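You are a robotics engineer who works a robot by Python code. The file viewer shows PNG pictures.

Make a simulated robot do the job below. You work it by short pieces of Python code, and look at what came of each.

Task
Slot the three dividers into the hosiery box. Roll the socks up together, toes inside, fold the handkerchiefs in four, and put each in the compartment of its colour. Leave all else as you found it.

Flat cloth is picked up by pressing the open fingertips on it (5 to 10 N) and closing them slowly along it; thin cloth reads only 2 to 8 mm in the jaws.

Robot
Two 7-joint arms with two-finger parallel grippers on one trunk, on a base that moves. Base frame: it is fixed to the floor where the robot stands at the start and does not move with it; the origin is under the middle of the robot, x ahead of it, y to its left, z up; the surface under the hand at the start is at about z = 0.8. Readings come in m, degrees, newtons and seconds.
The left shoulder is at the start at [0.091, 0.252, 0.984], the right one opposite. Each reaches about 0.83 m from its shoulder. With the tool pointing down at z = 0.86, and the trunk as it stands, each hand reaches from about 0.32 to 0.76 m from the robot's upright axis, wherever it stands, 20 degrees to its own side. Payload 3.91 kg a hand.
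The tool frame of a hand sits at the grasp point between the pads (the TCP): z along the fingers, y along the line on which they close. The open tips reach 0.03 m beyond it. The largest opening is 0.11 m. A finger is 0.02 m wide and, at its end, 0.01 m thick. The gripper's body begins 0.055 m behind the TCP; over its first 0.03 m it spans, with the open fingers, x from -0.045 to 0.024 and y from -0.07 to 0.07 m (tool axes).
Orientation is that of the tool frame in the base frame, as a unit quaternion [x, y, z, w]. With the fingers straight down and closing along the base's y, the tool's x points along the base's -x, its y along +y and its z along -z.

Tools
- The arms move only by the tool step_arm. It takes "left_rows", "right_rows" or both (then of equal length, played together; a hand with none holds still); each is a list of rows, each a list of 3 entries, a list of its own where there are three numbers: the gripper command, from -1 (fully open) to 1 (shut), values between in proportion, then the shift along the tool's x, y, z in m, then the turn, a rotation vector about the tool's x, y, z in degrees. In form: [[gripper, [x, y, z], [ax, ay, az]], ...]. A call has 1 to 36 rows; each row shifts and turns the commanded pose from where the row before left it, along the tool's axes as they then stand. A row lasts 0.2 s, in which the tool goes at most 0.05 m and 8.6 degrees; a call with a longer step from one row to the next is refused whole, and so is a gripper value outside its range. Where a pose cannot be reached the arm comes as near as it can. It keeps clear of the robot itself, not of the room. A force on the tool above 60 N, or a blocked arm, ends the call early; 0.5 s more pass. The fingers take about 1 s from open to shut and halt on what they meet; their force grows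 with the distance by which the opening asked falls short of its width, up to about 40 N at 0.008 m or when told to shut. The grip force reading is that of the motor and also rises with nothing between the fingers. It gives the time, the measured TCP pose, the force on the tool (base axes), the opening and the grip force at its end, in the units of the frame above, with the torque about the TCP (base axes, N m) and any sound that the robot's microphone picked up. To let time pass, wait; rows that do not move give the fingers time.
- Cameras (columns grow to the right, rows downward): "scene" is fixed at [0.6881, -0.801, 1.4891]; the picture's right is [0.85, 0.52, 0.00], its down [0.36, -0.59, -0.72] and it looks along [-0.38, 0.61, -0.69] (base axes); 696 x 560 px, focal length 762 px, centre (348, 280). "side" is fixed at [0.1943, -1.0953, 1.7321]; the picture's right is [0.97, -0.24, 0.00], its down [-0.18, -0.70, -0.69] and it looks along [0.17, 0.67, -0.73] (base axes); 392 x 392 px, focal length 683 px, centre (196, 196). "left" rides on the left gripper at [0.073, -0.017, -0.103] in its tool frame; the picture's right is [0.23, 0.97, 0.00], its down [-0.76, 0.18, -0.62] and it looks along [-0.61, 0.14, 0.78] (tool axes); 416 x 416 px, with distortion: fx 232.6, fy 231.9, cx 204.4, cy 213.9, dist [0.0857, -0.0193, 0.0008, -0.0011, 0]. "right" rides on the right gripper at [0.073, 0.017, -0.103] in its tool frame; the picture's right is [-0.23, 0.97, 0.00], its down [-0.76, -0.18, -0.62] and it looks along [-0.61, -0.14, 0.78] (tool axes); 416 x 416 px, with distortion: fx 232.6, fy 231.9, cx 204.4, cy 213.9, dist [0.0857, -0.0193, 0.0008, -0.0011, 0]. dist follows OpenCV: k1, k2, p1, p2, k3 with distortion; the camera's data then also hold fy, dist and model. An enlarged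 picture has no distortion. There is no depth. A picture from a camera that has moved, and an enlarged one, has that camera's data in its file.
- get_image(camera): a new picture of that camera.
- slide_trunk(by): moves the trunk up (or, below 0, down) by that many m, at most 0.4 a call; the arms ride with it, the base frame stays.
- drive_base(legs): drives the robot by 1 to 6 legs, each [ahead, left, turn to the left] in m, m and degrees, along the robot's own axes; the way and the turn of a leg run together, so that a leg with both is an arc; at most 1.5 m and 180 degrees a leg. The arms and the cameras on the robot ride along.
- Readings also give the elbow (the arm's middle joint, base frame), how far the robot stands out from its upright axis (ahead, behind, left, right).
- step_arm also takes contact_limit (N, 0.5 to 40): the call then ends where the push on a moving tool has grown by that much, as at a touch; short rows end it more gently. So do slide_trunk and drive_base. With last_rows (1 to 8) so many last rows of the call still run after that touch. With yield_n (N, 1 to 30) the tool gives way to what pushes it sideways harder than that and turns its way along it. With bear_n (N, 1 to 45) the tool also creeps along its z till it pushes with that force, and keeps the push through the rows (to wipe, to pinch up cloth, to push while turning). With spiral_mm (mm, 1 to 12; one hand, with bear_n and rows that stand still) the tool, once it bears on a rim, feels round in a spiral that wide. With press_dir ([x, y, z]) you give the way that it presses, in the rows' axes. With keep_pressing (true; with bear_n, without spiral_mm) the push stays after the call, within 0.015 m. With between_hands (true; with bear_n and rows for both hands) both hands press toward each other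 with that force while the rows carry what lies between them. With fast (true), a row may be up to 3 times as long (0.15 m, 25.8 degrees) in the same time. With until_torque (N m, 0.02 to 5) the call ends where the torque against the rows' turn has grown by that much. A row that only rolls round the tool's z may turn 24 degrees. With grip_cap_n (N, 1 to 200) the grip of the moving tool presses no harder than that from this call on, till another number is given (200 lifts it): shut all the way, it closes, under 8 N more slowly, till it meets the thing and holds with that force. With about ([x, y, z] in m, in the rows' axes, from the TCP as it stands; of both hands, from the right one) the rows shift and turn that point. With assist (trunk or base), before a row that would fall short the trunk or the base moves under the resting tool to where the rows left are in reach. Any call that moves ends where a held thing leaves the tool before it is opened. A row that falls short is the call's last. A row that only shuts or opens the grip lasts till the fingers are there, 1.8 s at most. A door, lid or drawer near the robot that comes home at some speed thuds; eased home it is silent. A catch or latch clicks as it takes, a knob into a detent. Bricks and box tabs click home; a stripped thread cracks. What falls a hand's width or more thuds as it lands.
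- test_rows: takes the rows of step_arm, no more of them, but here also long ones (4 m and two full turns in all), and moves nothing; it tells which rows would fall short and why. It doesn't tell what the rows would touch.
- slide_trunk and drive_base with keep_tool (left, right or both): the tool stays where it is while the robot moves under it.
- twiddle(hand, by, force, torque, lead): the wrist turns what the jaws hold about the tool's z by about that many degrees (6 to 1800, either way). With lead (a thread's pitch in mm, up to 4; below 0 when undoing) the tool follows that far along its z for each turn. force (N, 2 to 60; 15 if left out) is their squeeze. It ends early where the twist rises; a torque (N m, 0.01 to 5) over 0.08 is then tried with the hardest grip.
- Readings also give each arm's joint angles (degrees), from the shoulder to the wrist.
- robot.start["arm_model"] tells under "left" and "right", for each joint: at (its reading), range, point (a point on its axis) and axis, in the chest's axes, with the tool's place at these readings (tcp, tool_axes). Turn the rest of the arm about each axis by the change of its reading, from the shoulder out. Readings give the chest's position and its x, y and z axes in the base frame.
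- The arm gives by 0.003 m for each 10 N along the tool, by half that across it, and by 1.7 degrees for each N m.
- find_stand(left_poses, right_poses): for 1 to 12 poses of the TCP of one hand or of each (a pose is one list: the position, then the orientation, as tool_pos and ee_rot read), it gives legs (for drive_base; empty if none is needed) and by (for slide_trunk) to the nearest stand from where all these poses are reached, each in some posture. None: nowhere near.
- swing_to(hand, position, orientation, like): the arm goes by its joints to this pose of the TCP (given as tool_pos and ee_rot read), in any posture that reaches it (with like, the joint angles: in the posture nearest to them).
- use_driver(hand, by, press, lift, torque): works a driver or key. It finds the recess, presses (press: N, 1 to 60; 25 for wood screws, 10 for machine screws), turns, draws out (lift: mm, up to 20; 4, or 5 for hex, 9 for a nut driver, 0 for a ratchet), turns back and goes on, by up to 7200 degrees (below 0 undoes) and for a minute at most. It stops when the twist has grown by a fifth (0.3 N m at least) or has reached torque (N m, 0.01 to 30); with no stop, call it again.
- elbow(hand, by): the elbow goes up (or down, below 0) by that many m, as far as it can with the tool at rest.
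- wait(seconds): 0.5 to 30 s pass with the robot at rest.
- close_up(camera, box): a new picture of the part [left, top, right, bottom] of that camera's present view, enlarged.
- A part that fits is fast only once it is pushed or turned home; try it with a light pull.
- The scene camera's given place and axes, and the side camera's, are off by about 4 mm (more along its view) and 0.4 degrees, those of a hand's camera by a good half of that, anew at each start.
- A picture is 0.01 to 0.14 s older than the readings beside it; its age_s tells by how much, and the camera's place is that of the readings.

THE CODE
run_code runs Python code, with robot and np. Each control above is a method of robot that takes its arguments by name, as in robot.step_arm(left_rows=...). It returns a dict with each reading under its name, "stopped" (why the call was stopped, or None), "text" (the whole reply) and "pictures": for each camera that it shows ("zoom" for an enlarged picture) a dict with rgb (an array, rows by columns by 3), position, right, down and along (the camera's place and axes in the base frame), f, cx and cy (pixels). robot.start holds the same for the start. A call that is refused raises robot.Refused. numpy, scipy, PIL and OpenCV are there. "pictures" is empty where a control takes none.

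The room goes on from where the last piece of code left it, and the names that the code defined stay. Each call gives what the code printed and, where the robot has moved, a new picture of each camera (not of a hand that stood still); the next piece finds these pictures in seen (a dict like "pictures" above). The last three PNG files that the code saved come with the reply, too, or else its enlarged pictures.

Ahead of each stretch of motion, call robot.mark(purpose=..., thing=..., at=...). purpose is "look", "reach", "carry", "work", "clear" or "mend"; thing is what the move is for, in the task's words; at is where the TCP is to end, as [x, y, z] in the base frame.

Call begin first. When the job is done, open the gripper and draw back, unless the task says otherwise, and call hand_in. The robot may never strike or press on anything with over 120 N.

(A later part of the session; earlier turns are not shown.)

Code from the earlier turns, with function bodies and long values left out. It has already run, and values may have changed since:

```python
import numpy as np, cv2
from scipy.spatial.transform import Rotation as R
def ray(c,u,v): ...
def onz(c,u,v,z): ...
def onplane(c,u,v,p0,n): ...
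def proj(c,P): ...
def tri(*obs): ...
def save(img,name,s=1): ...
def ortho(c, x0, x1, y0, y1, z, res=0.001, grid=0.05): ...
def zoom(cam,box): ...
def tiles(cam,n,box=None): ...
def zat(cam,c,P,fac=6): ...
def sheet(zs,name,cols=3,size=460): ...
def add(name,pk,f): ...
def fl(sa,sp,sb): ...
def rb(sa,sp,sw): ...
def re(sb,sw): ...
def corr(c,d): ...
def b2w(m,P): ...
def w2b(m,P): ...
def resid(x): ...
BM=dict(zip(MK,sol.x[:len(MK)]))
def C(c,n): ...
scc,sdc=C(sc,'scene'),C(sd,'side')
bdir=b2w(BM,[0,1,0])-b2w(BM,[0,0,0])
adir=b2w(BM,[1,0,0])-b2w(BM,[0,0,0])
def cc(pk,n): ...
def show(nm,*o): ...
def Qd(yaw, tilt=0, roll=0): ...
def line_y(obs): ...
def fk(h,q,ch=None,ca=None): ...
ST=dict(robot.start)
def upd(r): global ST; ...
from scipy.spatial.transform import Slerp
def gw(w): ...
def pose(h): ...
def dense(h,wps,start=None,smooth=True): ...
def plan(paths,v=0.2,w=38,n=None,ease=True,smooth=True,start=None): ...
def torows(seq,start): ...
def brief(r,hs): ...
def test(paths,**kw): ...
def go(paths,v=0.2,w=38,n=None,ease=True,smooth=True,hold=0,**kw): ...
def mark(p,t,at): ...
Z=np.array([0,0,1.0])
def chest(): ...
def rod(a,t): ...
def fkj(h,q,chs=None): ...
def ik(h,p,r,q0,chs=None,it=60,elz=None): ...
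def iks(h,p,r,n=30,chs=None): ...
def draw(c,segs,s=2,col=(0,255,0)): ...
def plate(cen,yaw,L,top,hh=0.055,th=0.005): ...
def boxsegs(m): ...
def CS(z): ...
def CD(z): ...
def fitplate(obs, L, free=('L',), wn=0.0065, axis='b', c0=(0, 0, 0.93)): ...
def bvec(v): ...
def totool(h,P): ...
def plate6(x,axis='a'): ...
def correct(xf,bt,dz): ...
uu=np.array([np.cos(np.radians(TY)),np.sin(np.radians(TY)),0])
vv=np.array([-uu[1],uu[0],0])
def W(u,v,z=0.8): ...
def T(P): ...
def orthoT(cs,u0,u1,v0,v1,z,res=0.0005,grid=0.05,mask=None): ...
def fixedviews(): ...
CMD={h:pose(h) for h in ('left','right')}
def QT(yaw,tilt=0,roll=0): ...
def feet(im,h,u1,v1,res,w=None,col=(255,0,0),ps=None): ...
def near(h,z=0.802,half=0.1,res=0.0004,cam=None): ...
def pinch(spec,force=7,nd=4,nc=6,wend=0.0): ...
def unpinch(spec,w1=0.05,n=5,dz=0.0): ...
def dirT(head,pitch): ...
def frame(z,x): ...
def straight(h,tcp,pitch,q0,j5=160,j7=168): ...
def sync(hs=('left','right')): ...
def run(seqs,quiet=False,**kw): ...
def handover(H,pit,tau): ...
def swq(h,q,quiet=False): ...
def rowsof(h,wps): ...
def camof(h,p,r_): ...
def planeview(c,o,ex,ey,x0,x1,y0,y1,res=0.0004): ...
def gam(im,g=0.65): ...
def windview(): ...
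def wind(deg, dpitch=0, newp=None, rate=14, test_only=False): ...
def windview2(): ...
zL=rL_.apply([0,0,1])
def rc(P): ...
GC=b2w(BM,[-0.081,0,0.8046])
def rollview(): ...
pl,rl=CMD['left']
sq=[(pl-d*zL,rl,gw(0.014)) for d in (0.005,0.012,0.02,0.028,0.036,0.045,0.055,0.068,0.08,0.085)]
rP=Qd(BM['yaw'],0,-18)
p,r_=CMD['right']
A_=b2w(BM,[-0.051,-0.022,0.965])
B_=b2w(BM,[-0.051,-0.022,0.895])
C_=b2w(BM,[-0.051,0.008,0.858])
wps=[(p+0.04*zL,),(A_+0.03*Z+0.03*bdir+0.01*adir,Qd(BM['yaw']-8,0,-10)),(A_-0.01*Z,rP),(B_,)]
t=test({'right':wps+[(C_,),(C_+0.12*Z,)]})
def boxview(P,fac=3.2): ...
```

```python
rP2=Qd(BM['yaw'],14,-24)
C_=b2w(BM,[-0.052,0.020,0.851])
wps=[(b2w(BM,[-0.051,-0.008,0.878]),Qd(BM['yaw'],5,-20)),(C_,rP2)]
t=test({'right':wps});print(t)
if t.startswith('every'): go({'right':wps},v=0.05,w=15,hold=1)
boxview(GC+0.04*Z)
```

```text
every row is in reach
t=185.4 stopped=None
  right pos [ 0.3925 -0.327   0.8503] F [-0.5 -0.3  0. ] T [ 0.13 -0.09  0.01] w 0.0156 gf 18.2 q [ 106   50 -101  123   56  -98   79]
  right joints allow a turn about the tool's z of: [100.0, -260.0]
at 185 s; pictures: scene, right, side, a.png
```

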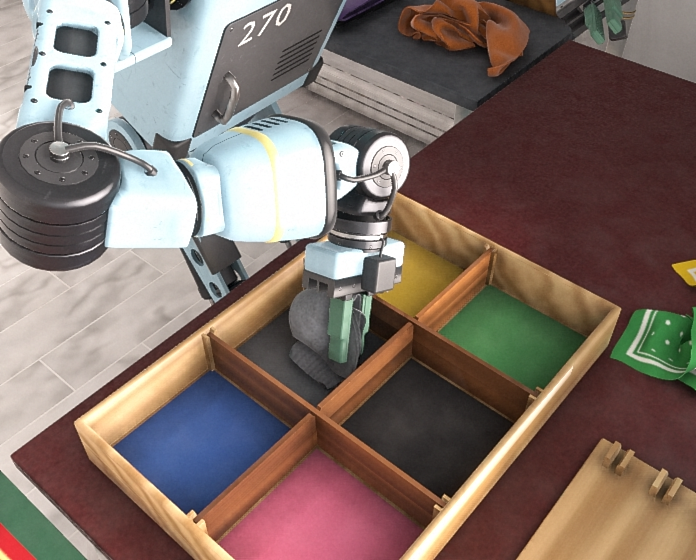

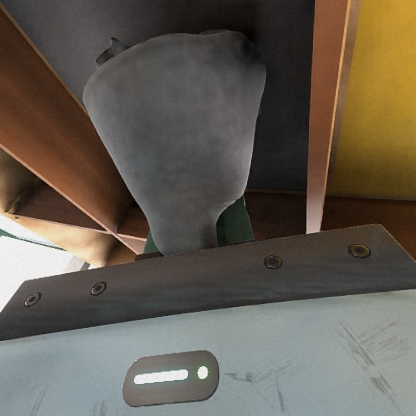

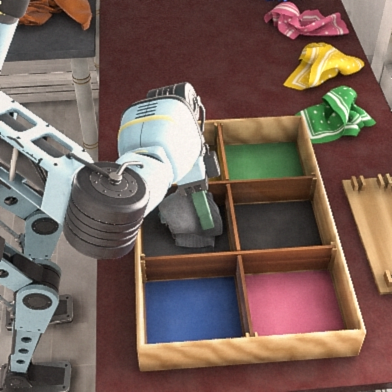

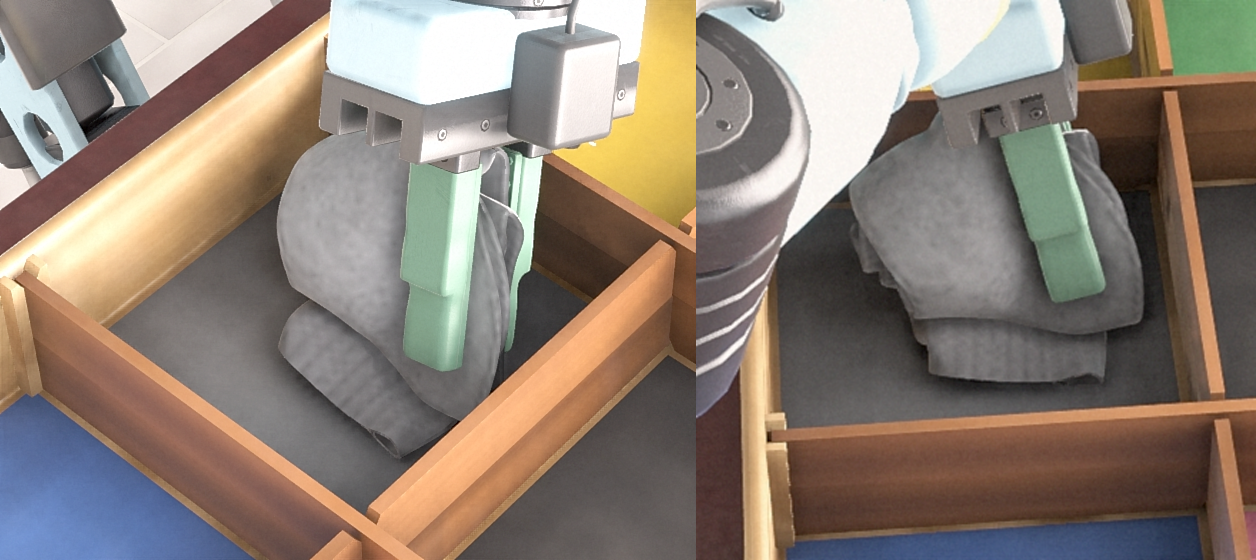

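```python
print(ST['time_s'],ST['right_grip_width'])
p,r_=CMD['right']
mark('clear','socks',p+0.12*Z)
sq=[(p+s*(0.004*Z-0.004*bdir),r_,gw(0.016+s*0.04)) for s in (0.25,0.5,0.75,1,1)]
run({'right':sq},grip_cap_n=200)
boxview(GC+0.04*Z)
```

```text
185.4 0.0156
t=186.7 stopped=None
  right pos [ 0.3915 -0.3318  0.855 ] F [-0.3 -0.4 -0.2] T [ 0.05 -0.04  0.03] w 0.0555 gf 0.0 q [ 107   51 -100  123   56  -98   79]
  right joints allow a turn about the tool's z of: [100.0, -260.0]
at 187 s; pictures: scene, right, side, a.png
```

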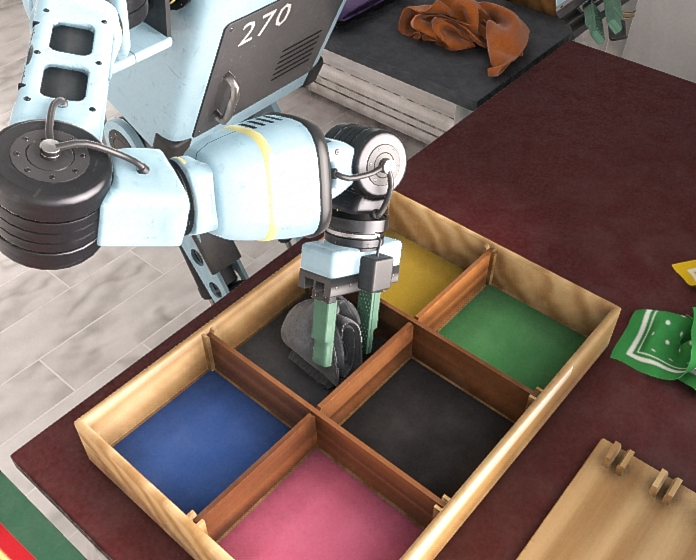

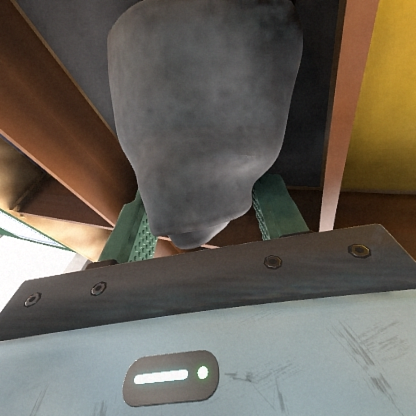

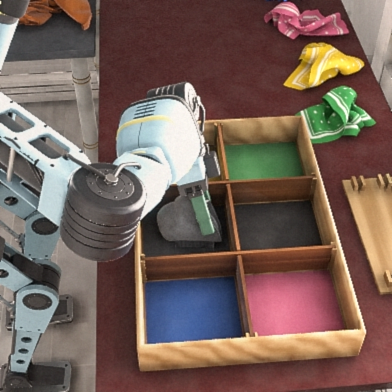

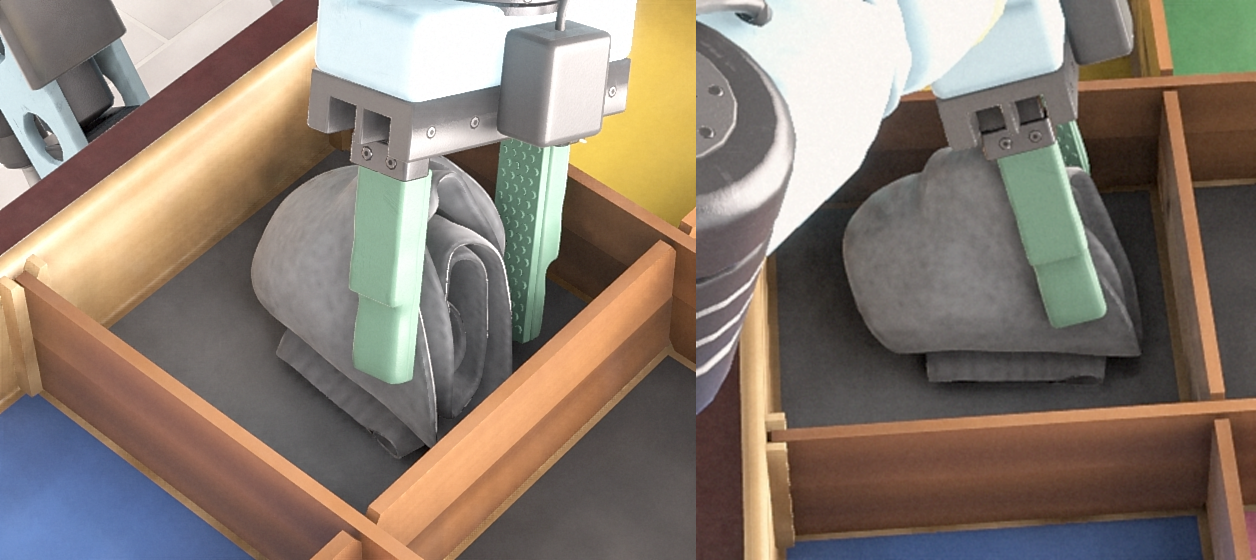

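```python
p,r_=CMD['right'];zR=r_.apply([0,0,1])
wps=[(p-0.02*zR+0.014*adir-0.004*bdir,None,gw(0.06)),(p-0.05*zR+0.026*adir-0.006*bdir,None,gw(0.075)),(p+0.14*Z+0.06*adir+0.05*bdir,Qd(BM['yaw'],5,-8),gw(0.075))]
t=test({'right':wps});print(t)
if t.startswith('every'): go({'right':wps},v=0.09,hold=3)
boxview(GC+0.03*Z,3.6)
save(gam(zoom('right',[40,0,330,200])['rgb'],0.7),'b.png',1.6)
```

```text
every row is in reach
t=193.8 stopped=None
  right pos [ 0.4588 -0.2922  0.9947] F [ 0.1 -0.1  0.2] T [0.01 0.01 0.  ] w 0.0755 gf 0.0 q [ 119   46  -85  108   86 -100   62]
  right joints allow a turn about the tool's z of: [110.0, -230.0]
at 194 s; pictures: scene, right, side, a.png, b.png
```

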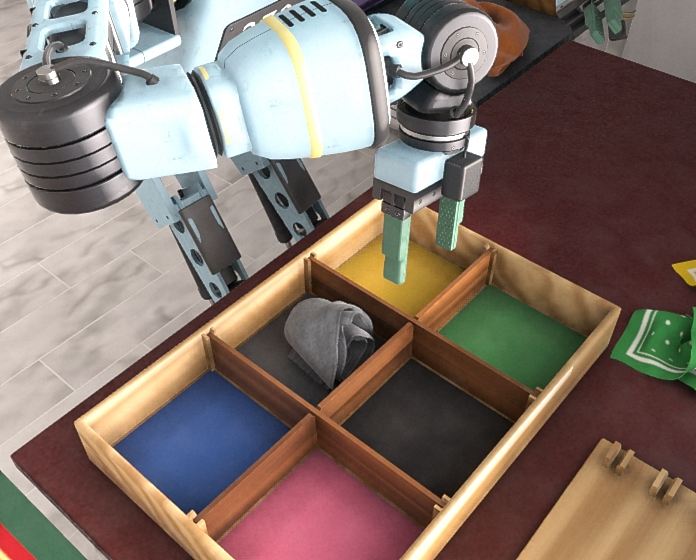

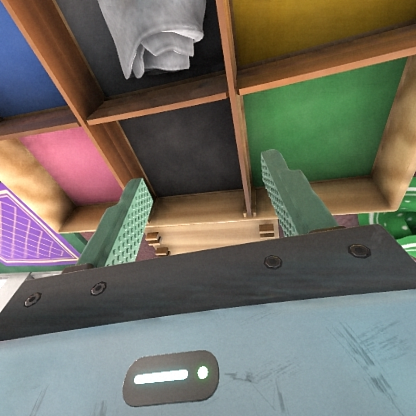

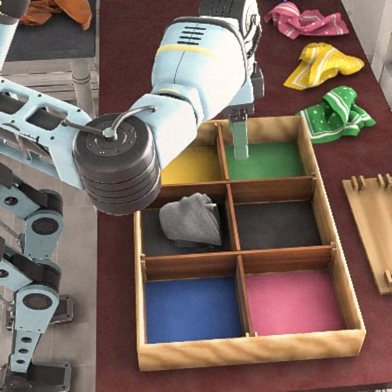

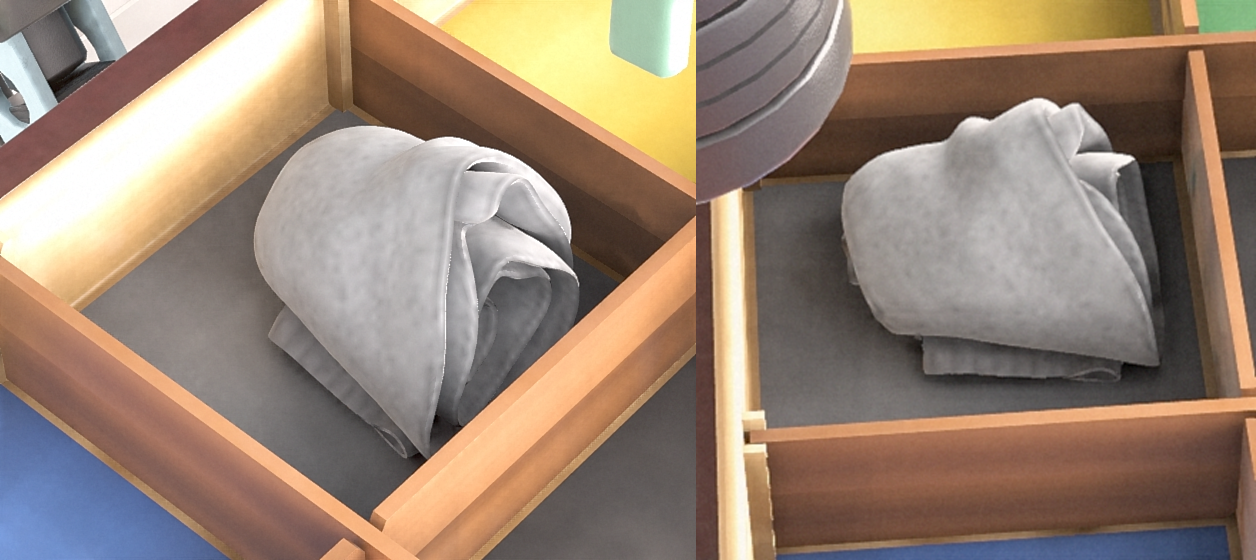

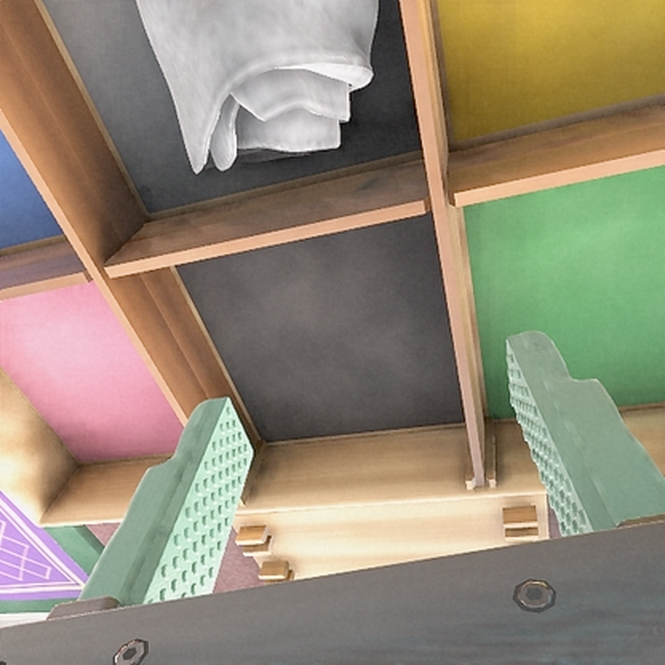

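```python
s1=CS(robot.get_image(camera='scene')['pictures']['scene']);s2=CD(robot.get_image(camera='side')['pictures']['side'])
print('roll top',tri((s1,340,303),(s2,199,193)))
mark('reach','yellow handkerchief',W(0.68,0.137,0.83))
r=upd(robot.drive_base(legs=[[0.085,0.0,0.0]]));brief(r,['left','right']);sync()
print(T(np.array(ST['chest position'])),ST['robot x, y, heading'])
tg=W(0.675,0.18,0.975);rt=QT(-90)
q1,e,el=ik('left',tg,rt,[125,20,-80,70,95,-100,-20]);print(np.round(q1),e,T(el))
q0=np.array(ST['left_joint angles'])
for s in np.linspace(0,1,7):
    P,Ro,J,pt=fkj('left',q0+s*(q1-q0));print('   ',T(P),T(Ro[:,2]),T(pt[3]))
```

```text
roll top (array([ 0.3893, -0.3247,  0.8967]), [0.0008, 0.0008])
t=195.2 stopped=None
  left pos [0.5686 0.1546 1.0334] F [ 0.6 -0.4  0.4] T [ 0.05  0.02 -0.05] w 0.0126 gf 0.0 q [  90   82  -80  127 -159  -16 -170]
  right pos [ 0.5427 -0.3047  0.994 ] F [ 0.3 -0.1 -0.2] T [ 0.01  0.02 -0.01] w 0.0755 gf 0.0 q [ 119   46  -85  108   86 -101   62]
[0.1256 0.0196 1.1459] [0.0833, 0.0073, -8.4]
[117.  27. -85.  76.  89. -95. -40.] 2.2257096951881796e-06 [0.454  0.394  1.1393]
    [0.539  0.2379 1.0339] [ 0.5105 -0.8592 -0.0345] [0.2128 0.597  1.1067]
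    [0.5975 0.2373 1.1103] [ 0.5466 -0.7626  0.3459] [0.2621 0.5806 1.0923]
    [0.6831 0.282  1.1612] [ 0.7386 -0.3844  0.5537] [0.3107 0.5563 1.0865]
    [0.7644 0.3349 1.1414] [0.9328 0.0776 0.3518] [0.3562 0.5245 1.0893]
    [0.7998 0.3431 1.0622] [ 0.9197  0.3392 -0.1975] [0.3965 0.4862 1.0999]
    [0.7657 0.2831 0.9849] [ 0.5835  0.2712 -0.7655] [0.4296 0.4423 1.1171]
    [0.675 0.18  0.975] [-0. -0. -1.] [0.454  0.394  1.1393]
at 195 s; pictures: scene, right, left, side
```

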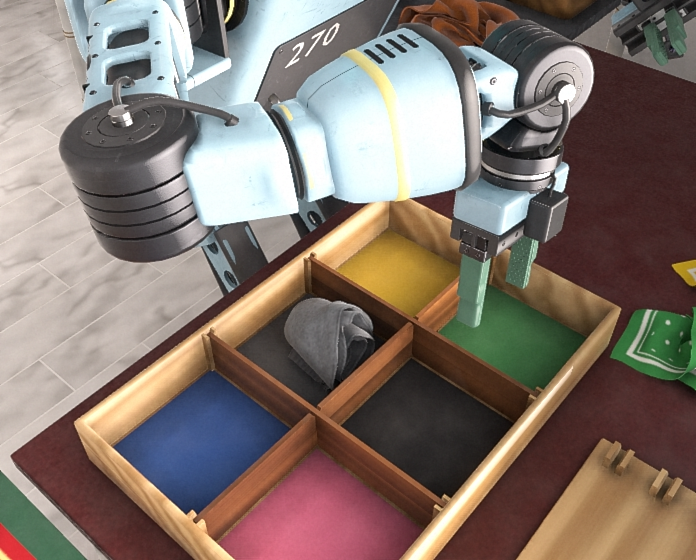

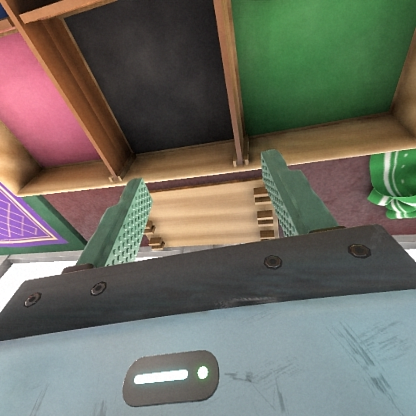

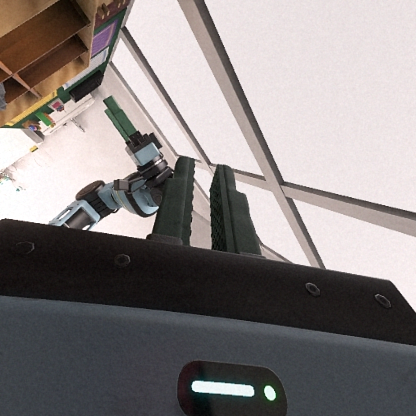

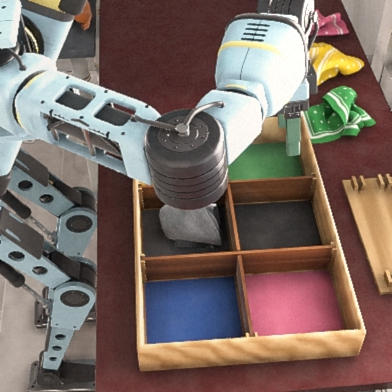

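```python
try: swq('left',q1)
except robot.Refused as ex: print(ex)
```

```text
t=202.1 stopped=None
  left pos [0.6947 0.0768 0.9755] F [ 0.2 -0.1  0.3] T [0.01 0.03 0.  ] w 0.0126 gf 0.0 q [115  26 -81  76  86 -97 -40]
  wanted [117.  27. -85.  76.  89. -95. -40.] pos err [ 0.0004 -0.0002  0.0005]
at 202 s; pictures: scene, left, side
```

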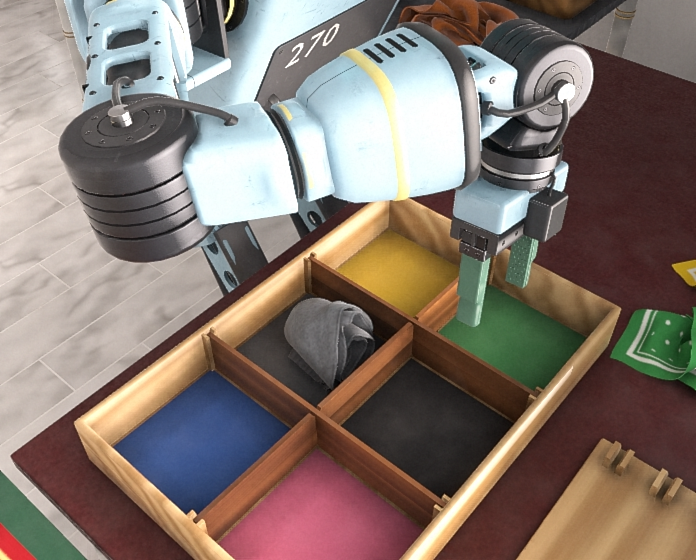

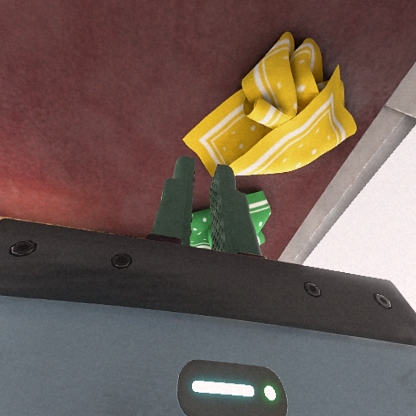

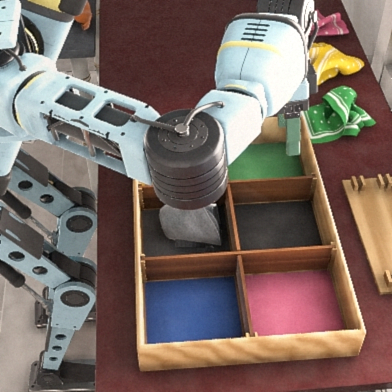

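```python
zy=zoom('left',[170,10,370,210])
save(zy['rgb'],'a.png',2.2)
save(orthoT([seen['left'],zy],0.6,0.88,0.03,0.31,0.801,0.0003),'b.png')
```

```text
at 202 s; pictures: a.png, b.png
```

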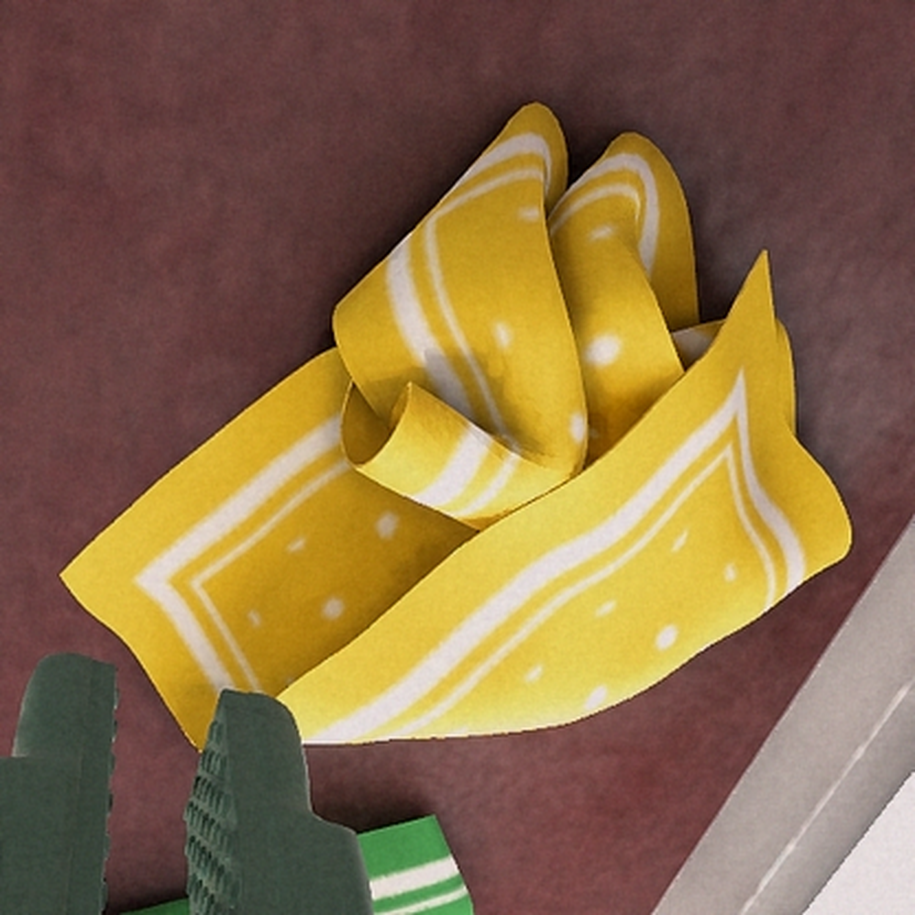

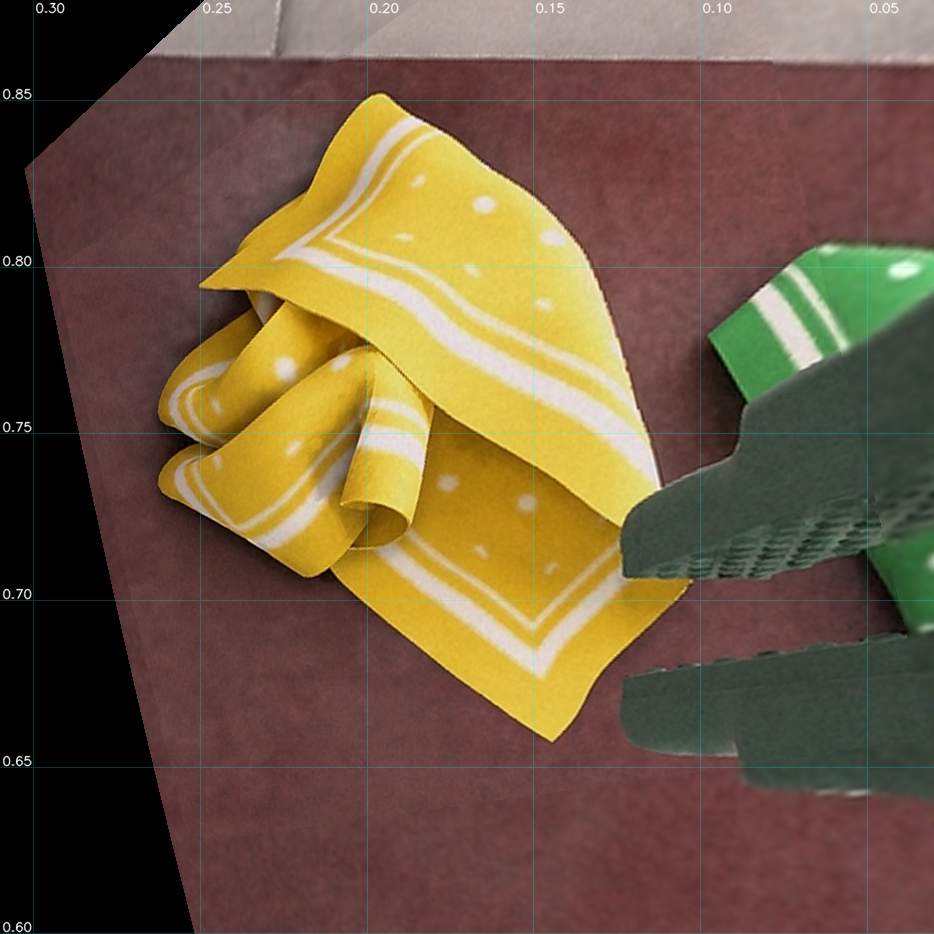

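```python
def hd(a): return np.cos(np.radians(a))*uu+np.sin(np.radians(a))*vv
def cornerpose(u,v,head,w=0.032,inset=0.005,z=0.842):
    return W(u,v,z)+hd(head)*(inset+0.01+w/2)
pc=cornerpose(0.658,0.1435,7)
mark('reach','yellow handkerchief',pc-0.014*Z)
go({'left':[(pc+0.06*Z-0.004*uu,QT(-83),gw(0.032)),(pc,)]},v=0.14,hold=1)
save(near('left',half=0.08,z=0.800,res=0.00025),'a.png')
```

```text
t=204.1 stopped=None
  left pos [0.703  0.0431 0.8406] F [0.  0.  0.4] T [0.   0.   0.01] w 0.0325 gf 0.1 q [104  19 -86  66  79 -85 -36]
  left joints allow a turn about the tool's z of: [130.0, -210.0]
at 204 s; pictures: scene, left, side, a.png
```

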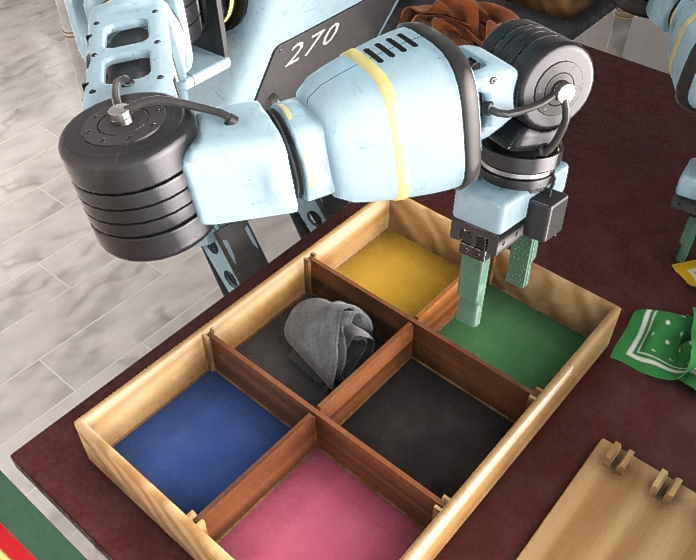

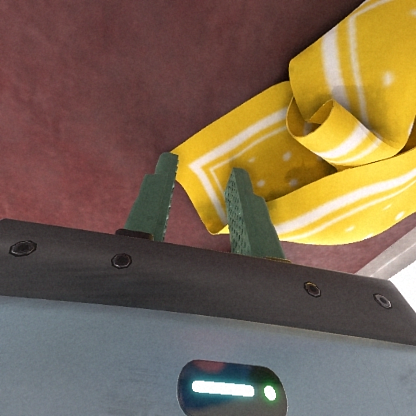

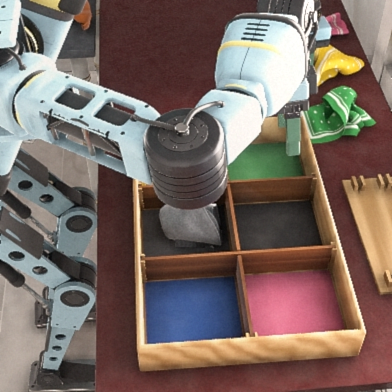

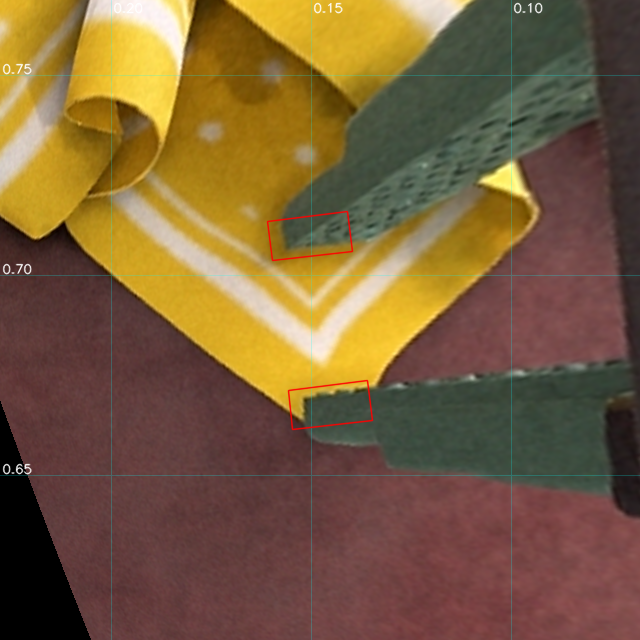

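```python
r=pinch({'left':([0,0,0],1)},force=7,nd=6,nc=5)
save(gam(zoom('left',[130,90,290,250])['rgb'],0.8),'a.png',2)
```

```text
t=206.8 stopped=None
  left pos [0.7143 0.0417 0.8277] F [-2.1 -0.5  6.6] T [0.01 0.13 0.02] w 0.0019 gf 40.6 q [103  16 -86  60  79 -84 -40]
  left joints allow a turn about the tool's z of: [130.0, -210.0]
at 207 s; pictures: scene, left, side, a.png
```

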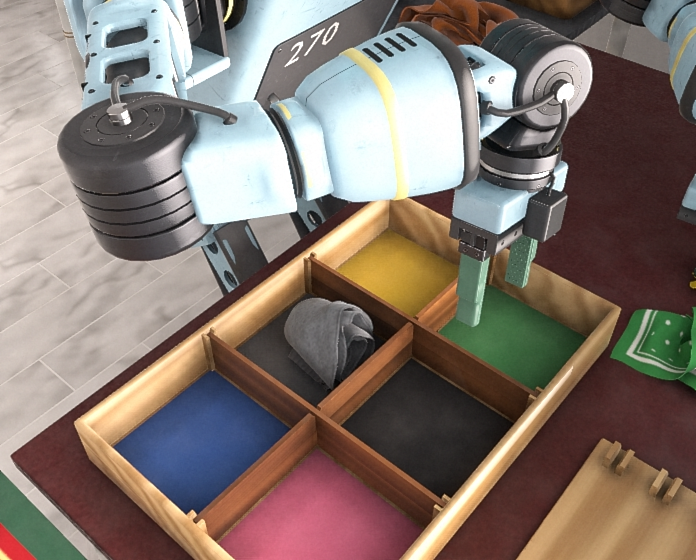

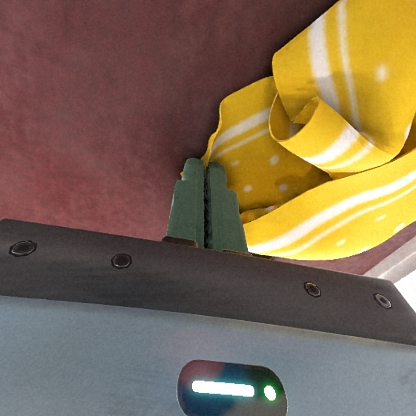

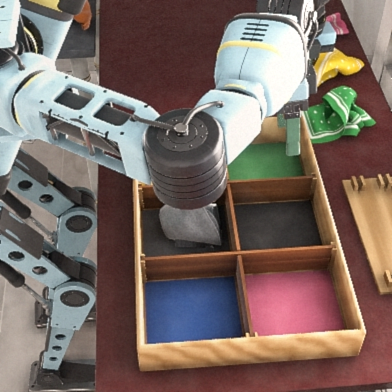

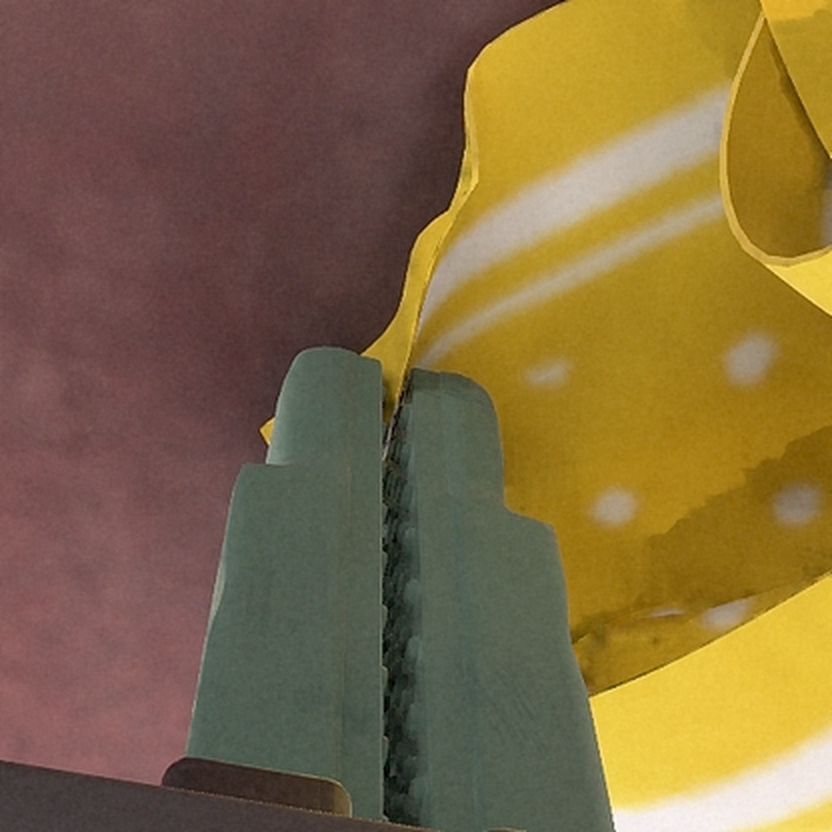

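```python
def QZX(zhead,zpitch,xv): return frame(dirT(zhead,zpitch),xv)
pl,rl=CMD['left'];pr,rr=CMD['right']
rHang=QZX(-50,-55,vv)      # fingers down, leaning forward and inward, camera outside
pHang=W(0.53,0.16,1.215)
rPre=QZX(70,-25,-Z);pPre=W(0.46,-0.10,1.03)
mr=Slerp([0,1],R.concatenate([rr,rPre]));ml=Slerp([0,1],R.concatenate([rl,rHang]))
paths={'left':[(pl+0.06*Z,ml(0.05)),(W(0.67,0.16,1.04),ml(0.45)),(pHang,rHang)],'right':[(pr+0.01*Z,mr(0.15)),(W(0.52,-0.16,1.03),mr(0.55)),(pPre,rPre,gw(0.07))]}
t=test(paths);print(t)
mark('carry','yellow handkerchief',pHang)
if t.startswith('every'): go(paths,v=0.18,hold=4)
def hangview(P,fac=2.6):
    a=zat('scene',scc,P,fac);b=zat('side',sdc,P,fac+0.4);c=robot.get_image(camera='right')['pictures']['right']
    save(np.hstack([a['rgb'],cv2.resize(b['rgb'],(560,560),interpolation=cv2.INTER_CUBIC)]),'a.png');return CS(a),CD(b)
hv=hangview(pHang-0.25*Z)
```

```text
every row is in reach
t=210.9 stopped=None
  left pos [0.5508 0.0799 1.2147] F [ 0.4 -0.1  0.1] T [0.02 0.08 0.  ] w 0.0019 gf 40.0 q [126  45 -57 115 100 -91 -21]
  right pos [ 0.4396 -0.1675  1.0306] F [1.9 1.7 0.9] T [-0.18  0.16  0.1 ] w 0.0694 gf 0.1 q [ 97  72 -76 143  82 -27   1]
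  left joints allow a turn about the tool's z of: [150.0, -190.0] | right joints allow a turn about the tool's z of: [170.0, -170.0]
at 212 s; pictures: scene, right, left, side, a.png
```

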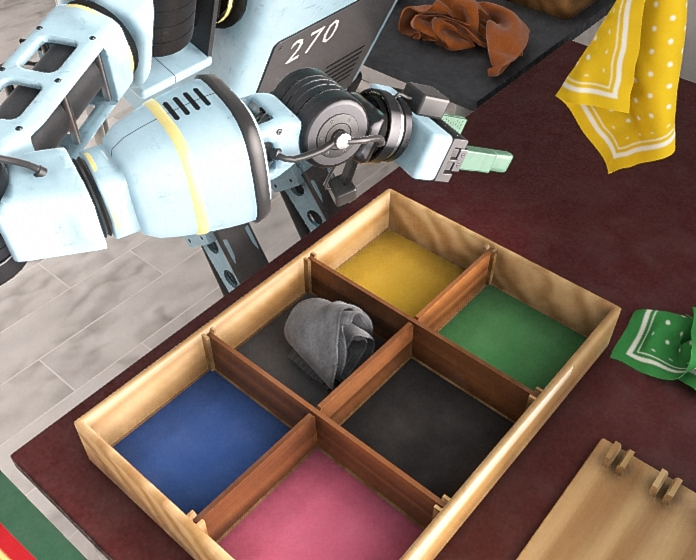

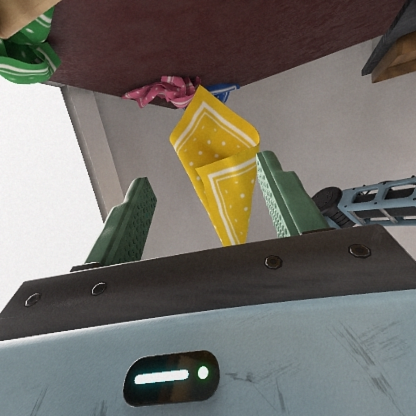

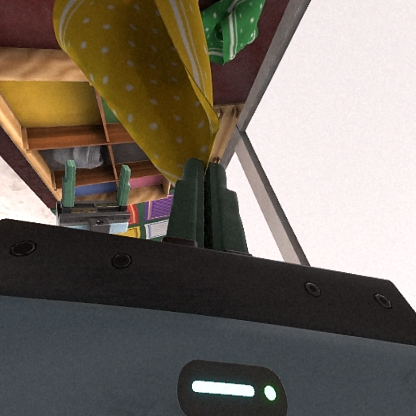

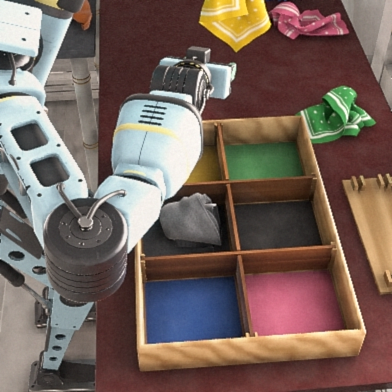

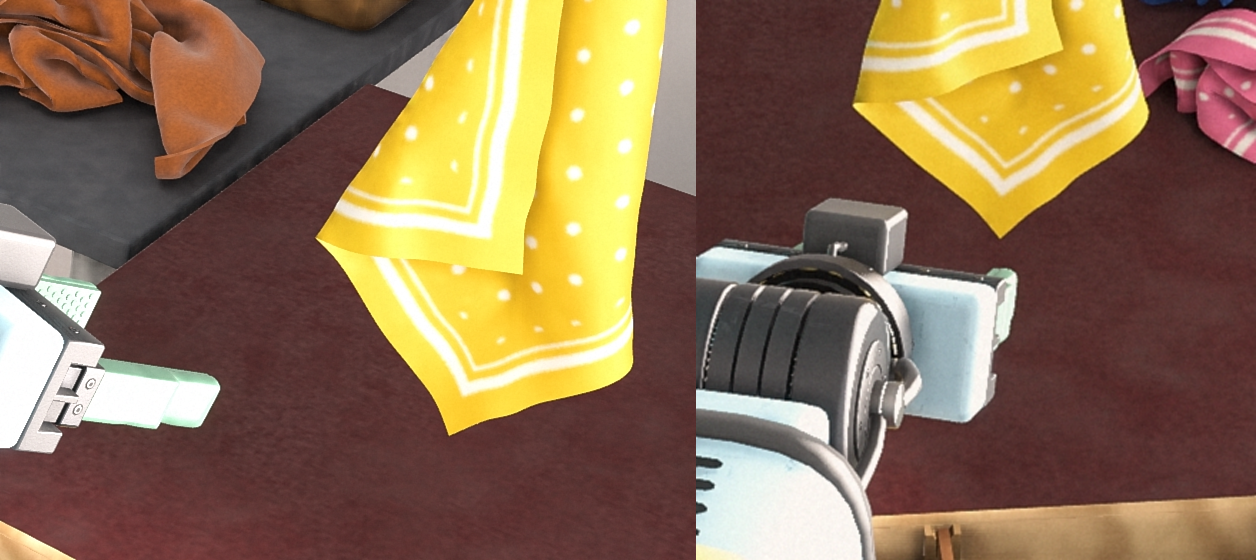

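```python
k=392/560
def hp(a,b): 
    X,e=tri((hv[0],*a),(hv[1],(b[0]-696)*k,b[1]*k));return X,e
zr=zoom('right',[150,70,290,250])
pts={}
for nm,a,b in [('B',(523,273),(1061,49)),('Bin',(492,236),(1029,27)),('F',(317,238),(853,104)),('C',(450,435),(1000,238)),('G',(632,362),(1148,122))]:
    X,e=hp(a,b);pts[nm]=X;print(nm,T(X),e,proj(zr,X))
tipL=pose('left')[0]+pose('left')[1].apply([0,0,0.03]);print('tipL',T(tipL),np.linalg.norm(tipL-pts['B']),np.linalg.norm(tipL-pts['C']))
im=cv2.resize(zr['rgb'],None,fx=2,fy=2)
for X in pts.values(): cv2.circle(im,tuple(int(x) for x in proj(zr,X)[0]*2),4,(255,0,0),1)
save(np.rot90(im,2),'a.png')
```

```text
B [0.5606 0.1053 1.009 ] [0.002, 0.002] [[161.3615 209.0313]]
Bin [0.5445 0.0997 1.0243] [0.0023, 0.0023] [[185.4371 230.0445]]
F [0.4649 0.0969 0.9923] [0.0012, 0.0012] [[305.5545 145.7558]]
C [0.5405 0.1313 0.8924] [0.0007, 0.0007] [[169.2567   5.9514]]
G [0.6096 0.1351 0.9584] [0.0064, 0.0064] [[103.9972 144.9715]]
tipL [0.5435 0.1481 1.1901] 0.1868272770128793 0.29817807077356395
at 215 s; pictures: a.png
```

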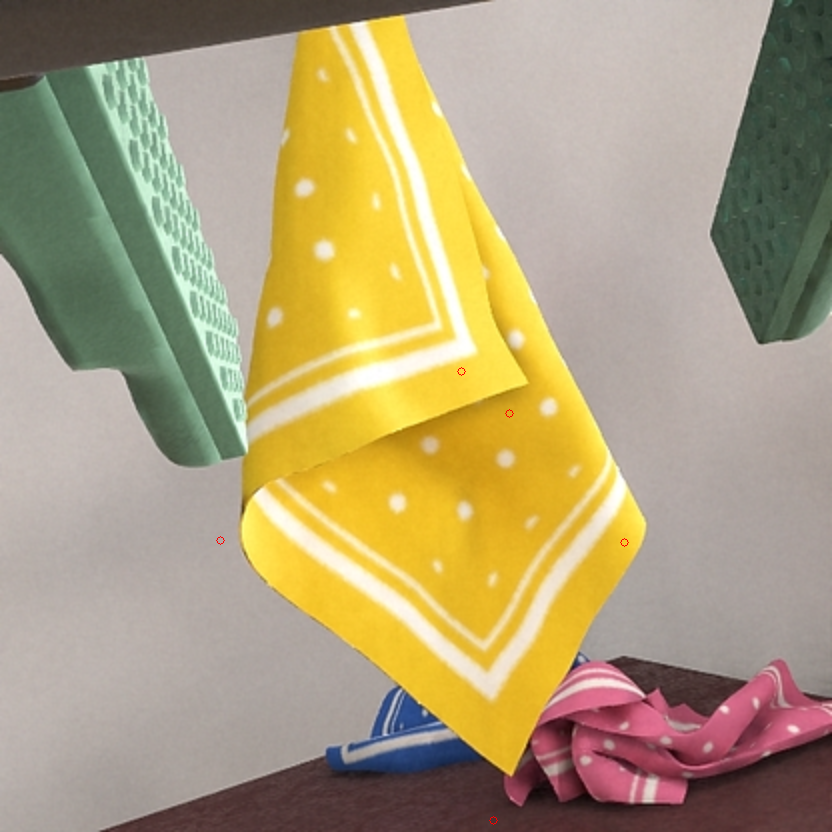

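```python
def views(P,cams=('scene','side','right'),fac=(3,3.5,2.6),size=560,name='a.png',g=0.9):
    zs=[];ims=[];sc_=[]
    for cam,f in zip(cams,fac):
        base={'scene':scc,'side':sdc}.get(cam) or camof(cam,*pose(cam))
        z=zat(cam,base,P,f);z={'scene':CS,'side':CD}.get(cam,lambda x:x)(z)
        im=z['rgb'];h,w=im.shape[:2];x0=(w-h)//2
        if cam=='scene':
            x0=int(np.clip(proj(z,P)[0][0]-h/2,0,w-h))
        ims.append(cv2.resize(im[:,x0:x0+h],(size,size),interpolation=cv2.INTER_CUBIC));zs.append(z);sc_.append((h/size,x0))
    save(gam(np.hstack(ims),g),name)
    def pick(u,v):
        k=int(u//size);s,x0=sc_[k];return (zs[k],(u-k*size+0.5)*s-0.5+x0,(v+0.5)*s-0.5)
    pick.zs=zs
    return pick
def TR(pk,*pts,nm=''):
    X,e=tri(*[pk(*p) for p in pts]);print(nm,T(X),e);return X
pk=views(pts['B']-0.03*Z)
```

```text
at 216 s; pictures: a.png
```

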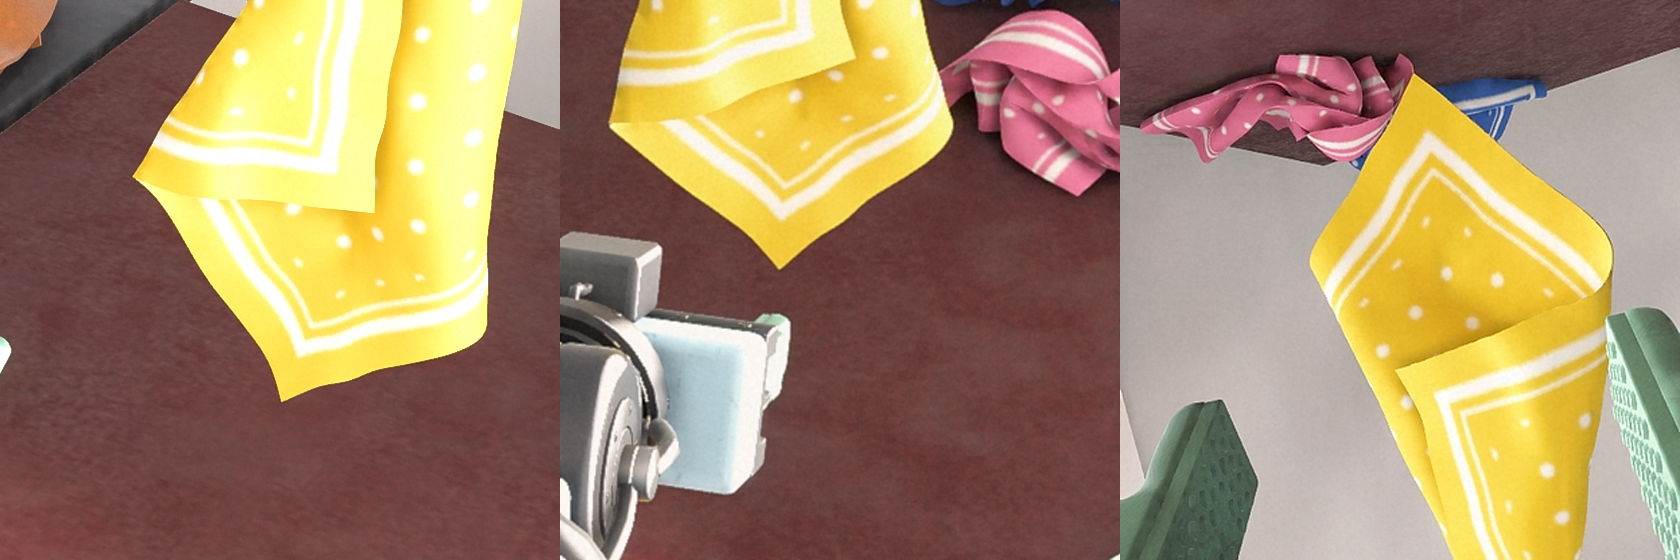

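```python
B=TR(pk,(374,212),(856,58),(1395,368),nm='B');Bi=TR(pk,(335,172),(815,39),(1436,390),nm='Bin')
Cc=TR(pk,(281,402),(780,269),(1415,73),nm='C');F=TR(pk,(133,177),(609,124),(1612,268),nm='F')
d1=TR(pk,(343,242),(793,96),(1472,323),nm='dot behind');d2=TR(pk,(417,226),(835,75),(1414,313),nm='dot behind');d3=TR(pk,(475,205),(880,52),(1383,351),nm='dot3')
d4=TR(pk,(240,58),(1584,421),nm='flap dot');d5=TR(pk,(292,95),(1524,424),nm='flap dot')
print(np.linalg.norm(tipL-B),np.linalg.norm(tipL-Cc))
```

```text
B [0.5657 0.0986 1.0153] [0.0009, 0.001, 0.0006]
Bin [0.5481 0.0954 1.027 ] [0.0007, 0.0007, 0.0008]
C [0.5435 0.1238 0.9023] [0.0017, 0.0009, 0.0021]
F [0.4694 0.0928 0.9956] [0.0011, 0.0012, 0.0008]
dot behind [0.5443 0.1157 0.9944] [0.0109, 0.0049, 0.0133]
dot behind [0.5684 0.134  0.9917] [0.0055, 0.0076, 0.0032]
dot3 [0.5865 0.1324 1.0056] [0.0082, 0.0105, 0.0031]
flap dot [0.4946 0.1111 1.0502] [0.0013, 0.0013]
flap dot [0.5191 0.1069 1.0464] [0.0026, 0.0026]
0.18295941193458165 0.288763126951215
at 216 s; pictures: none, as the robot has not moved
```

```python
def yawabout(p,r_,c,deg):
    M=R.from_euler('z',deg,degrees=True);return c+M.apply(p-c),M*r_
pl,rl=CMD['left'];tipL=pl+rl.apply([0,0,0.03])
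for deg in (-50,-60,-70,-80):
  for sh in (np.zeros(3),-0.03*uu-0.04*Z):
    wps=[yawabout(pl,rl,tipL,deg*s) for s in (0.5,1)];wps=[(p+sh*s,r_) for (p,r_),s in zip(wps,(0.5,1))]
    Bn=yawabout(B,rl,tipL,deg)[0]+sh
    rg=QZX(183+deg,-15,-Z);pg=Bn-0.01*rg.apply([0,0,1])+0.012*Z
    print(deg,T(sh),T(Bn),test({'left':wps})[:140],'|',test({'right':[(pg-0.07*rg.apply([0,0,1]),rg),(pg,)]})[:140])
```

```text
-50 [0. 0. 0.] [0.5199 0.0995 1.0153] every row is in reach | every row is in reach
-50 [-0.03  0.   -0.04] [0.4899 0.0995 0.9753] every row is in reach | every row is in reach
-60 [0. 0. 0.] [0.5118 0.1044 1.0153] every row is in reach | every row is in reach
-60 [-0.03  0.   -0.04] [0.4818 0.1044 0.9753] every row is in reach | every row is in reach
-70 [0. 0. 0.] [0.5047 0.1106 1.0153] every row is in reach | every row is in reach
-70 [-0.03  0.   -0.04] [0.4747 0.1106 0.9753] every row is in reach | every row is in reach
-80 [0. 0. 0.] [0.4987 0.118  1.0153] every row is in reach | every row is in reach
-80 [-0.03  0.   -0.04] [0.4687 0.118  0.9753] every row is in reach | every row is in reach
at 216 s; pictures: scene, side
```

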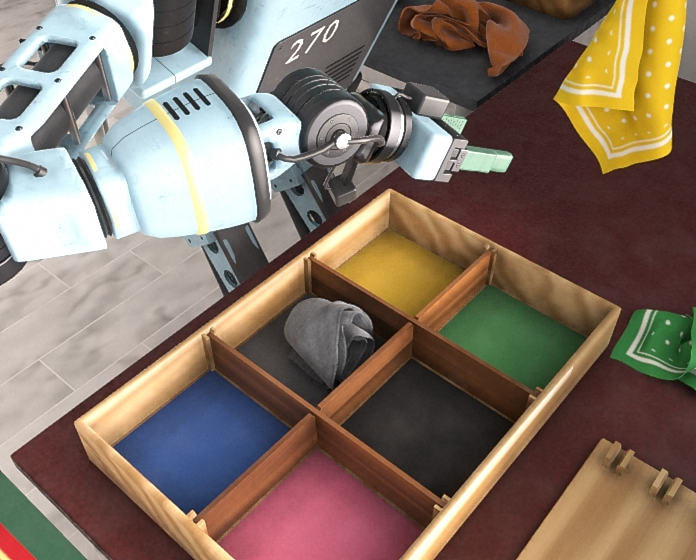

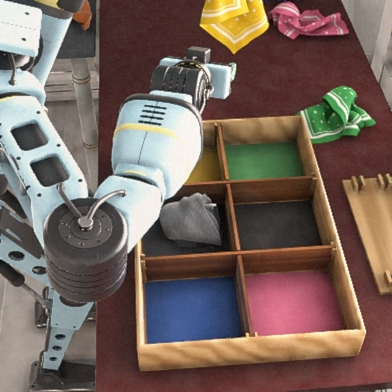

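```python
deg=-75
wl=[yawabout(pl,rl,tipL,deg*s) for s in (0.33,0.66,1)]
Bn=yawabout(B,rl,tipL,deg)[0]
rg=QZX(183+deg,-3,-Z);zg=rg.apply([0,0,1]);pg=Bn-0.008*zg+0.011*Z
pr,rr=CMD['right'];mr=Slerp([0,1],R.concatenate([rr,rg]));pre=pg-0.075*zg
wr=[(pr+(pre-pr)*s,mr(s),gw(0.07-0.03*s)) for s in (0.33,0.66,1)]
t=test({'left':wl,'right':wr});print(t)
mark('reach','yellow handkerchief',pg)
if t.startswith('every'):
    go({'left':wl,'right':wr},v=0.12,w=28,hold=3);upd(robot.wait(seconds=1.5))
pk=views(Bn,fac=(3.5,4,2.6))
```

```text
every row is in reach
t=220.3 stopped=None
  left pos [0.571  0.0778 1.2151] F [0.2 0.1 0.2] T [0.01 0.03 0.04] w 0.0019 gf 40.2 q [ 127   33  -63   80  129 -109 -104]
  right pos [ 0.5259 -0.0443  1.0311] F [1.8 1.2 2.2] T [-0.3  -0.04  0.25] w 0.0404 gf 0.2 q [ 83  32 -61 100 139 -53 -71]
  left joints allow a turn about the tool's z of: [70.0, -300.0] | right joints allow a turn about the tool's z of: [260.0, -120.0]
at 223 s; pictures: scene, right, left, side, a.png
```

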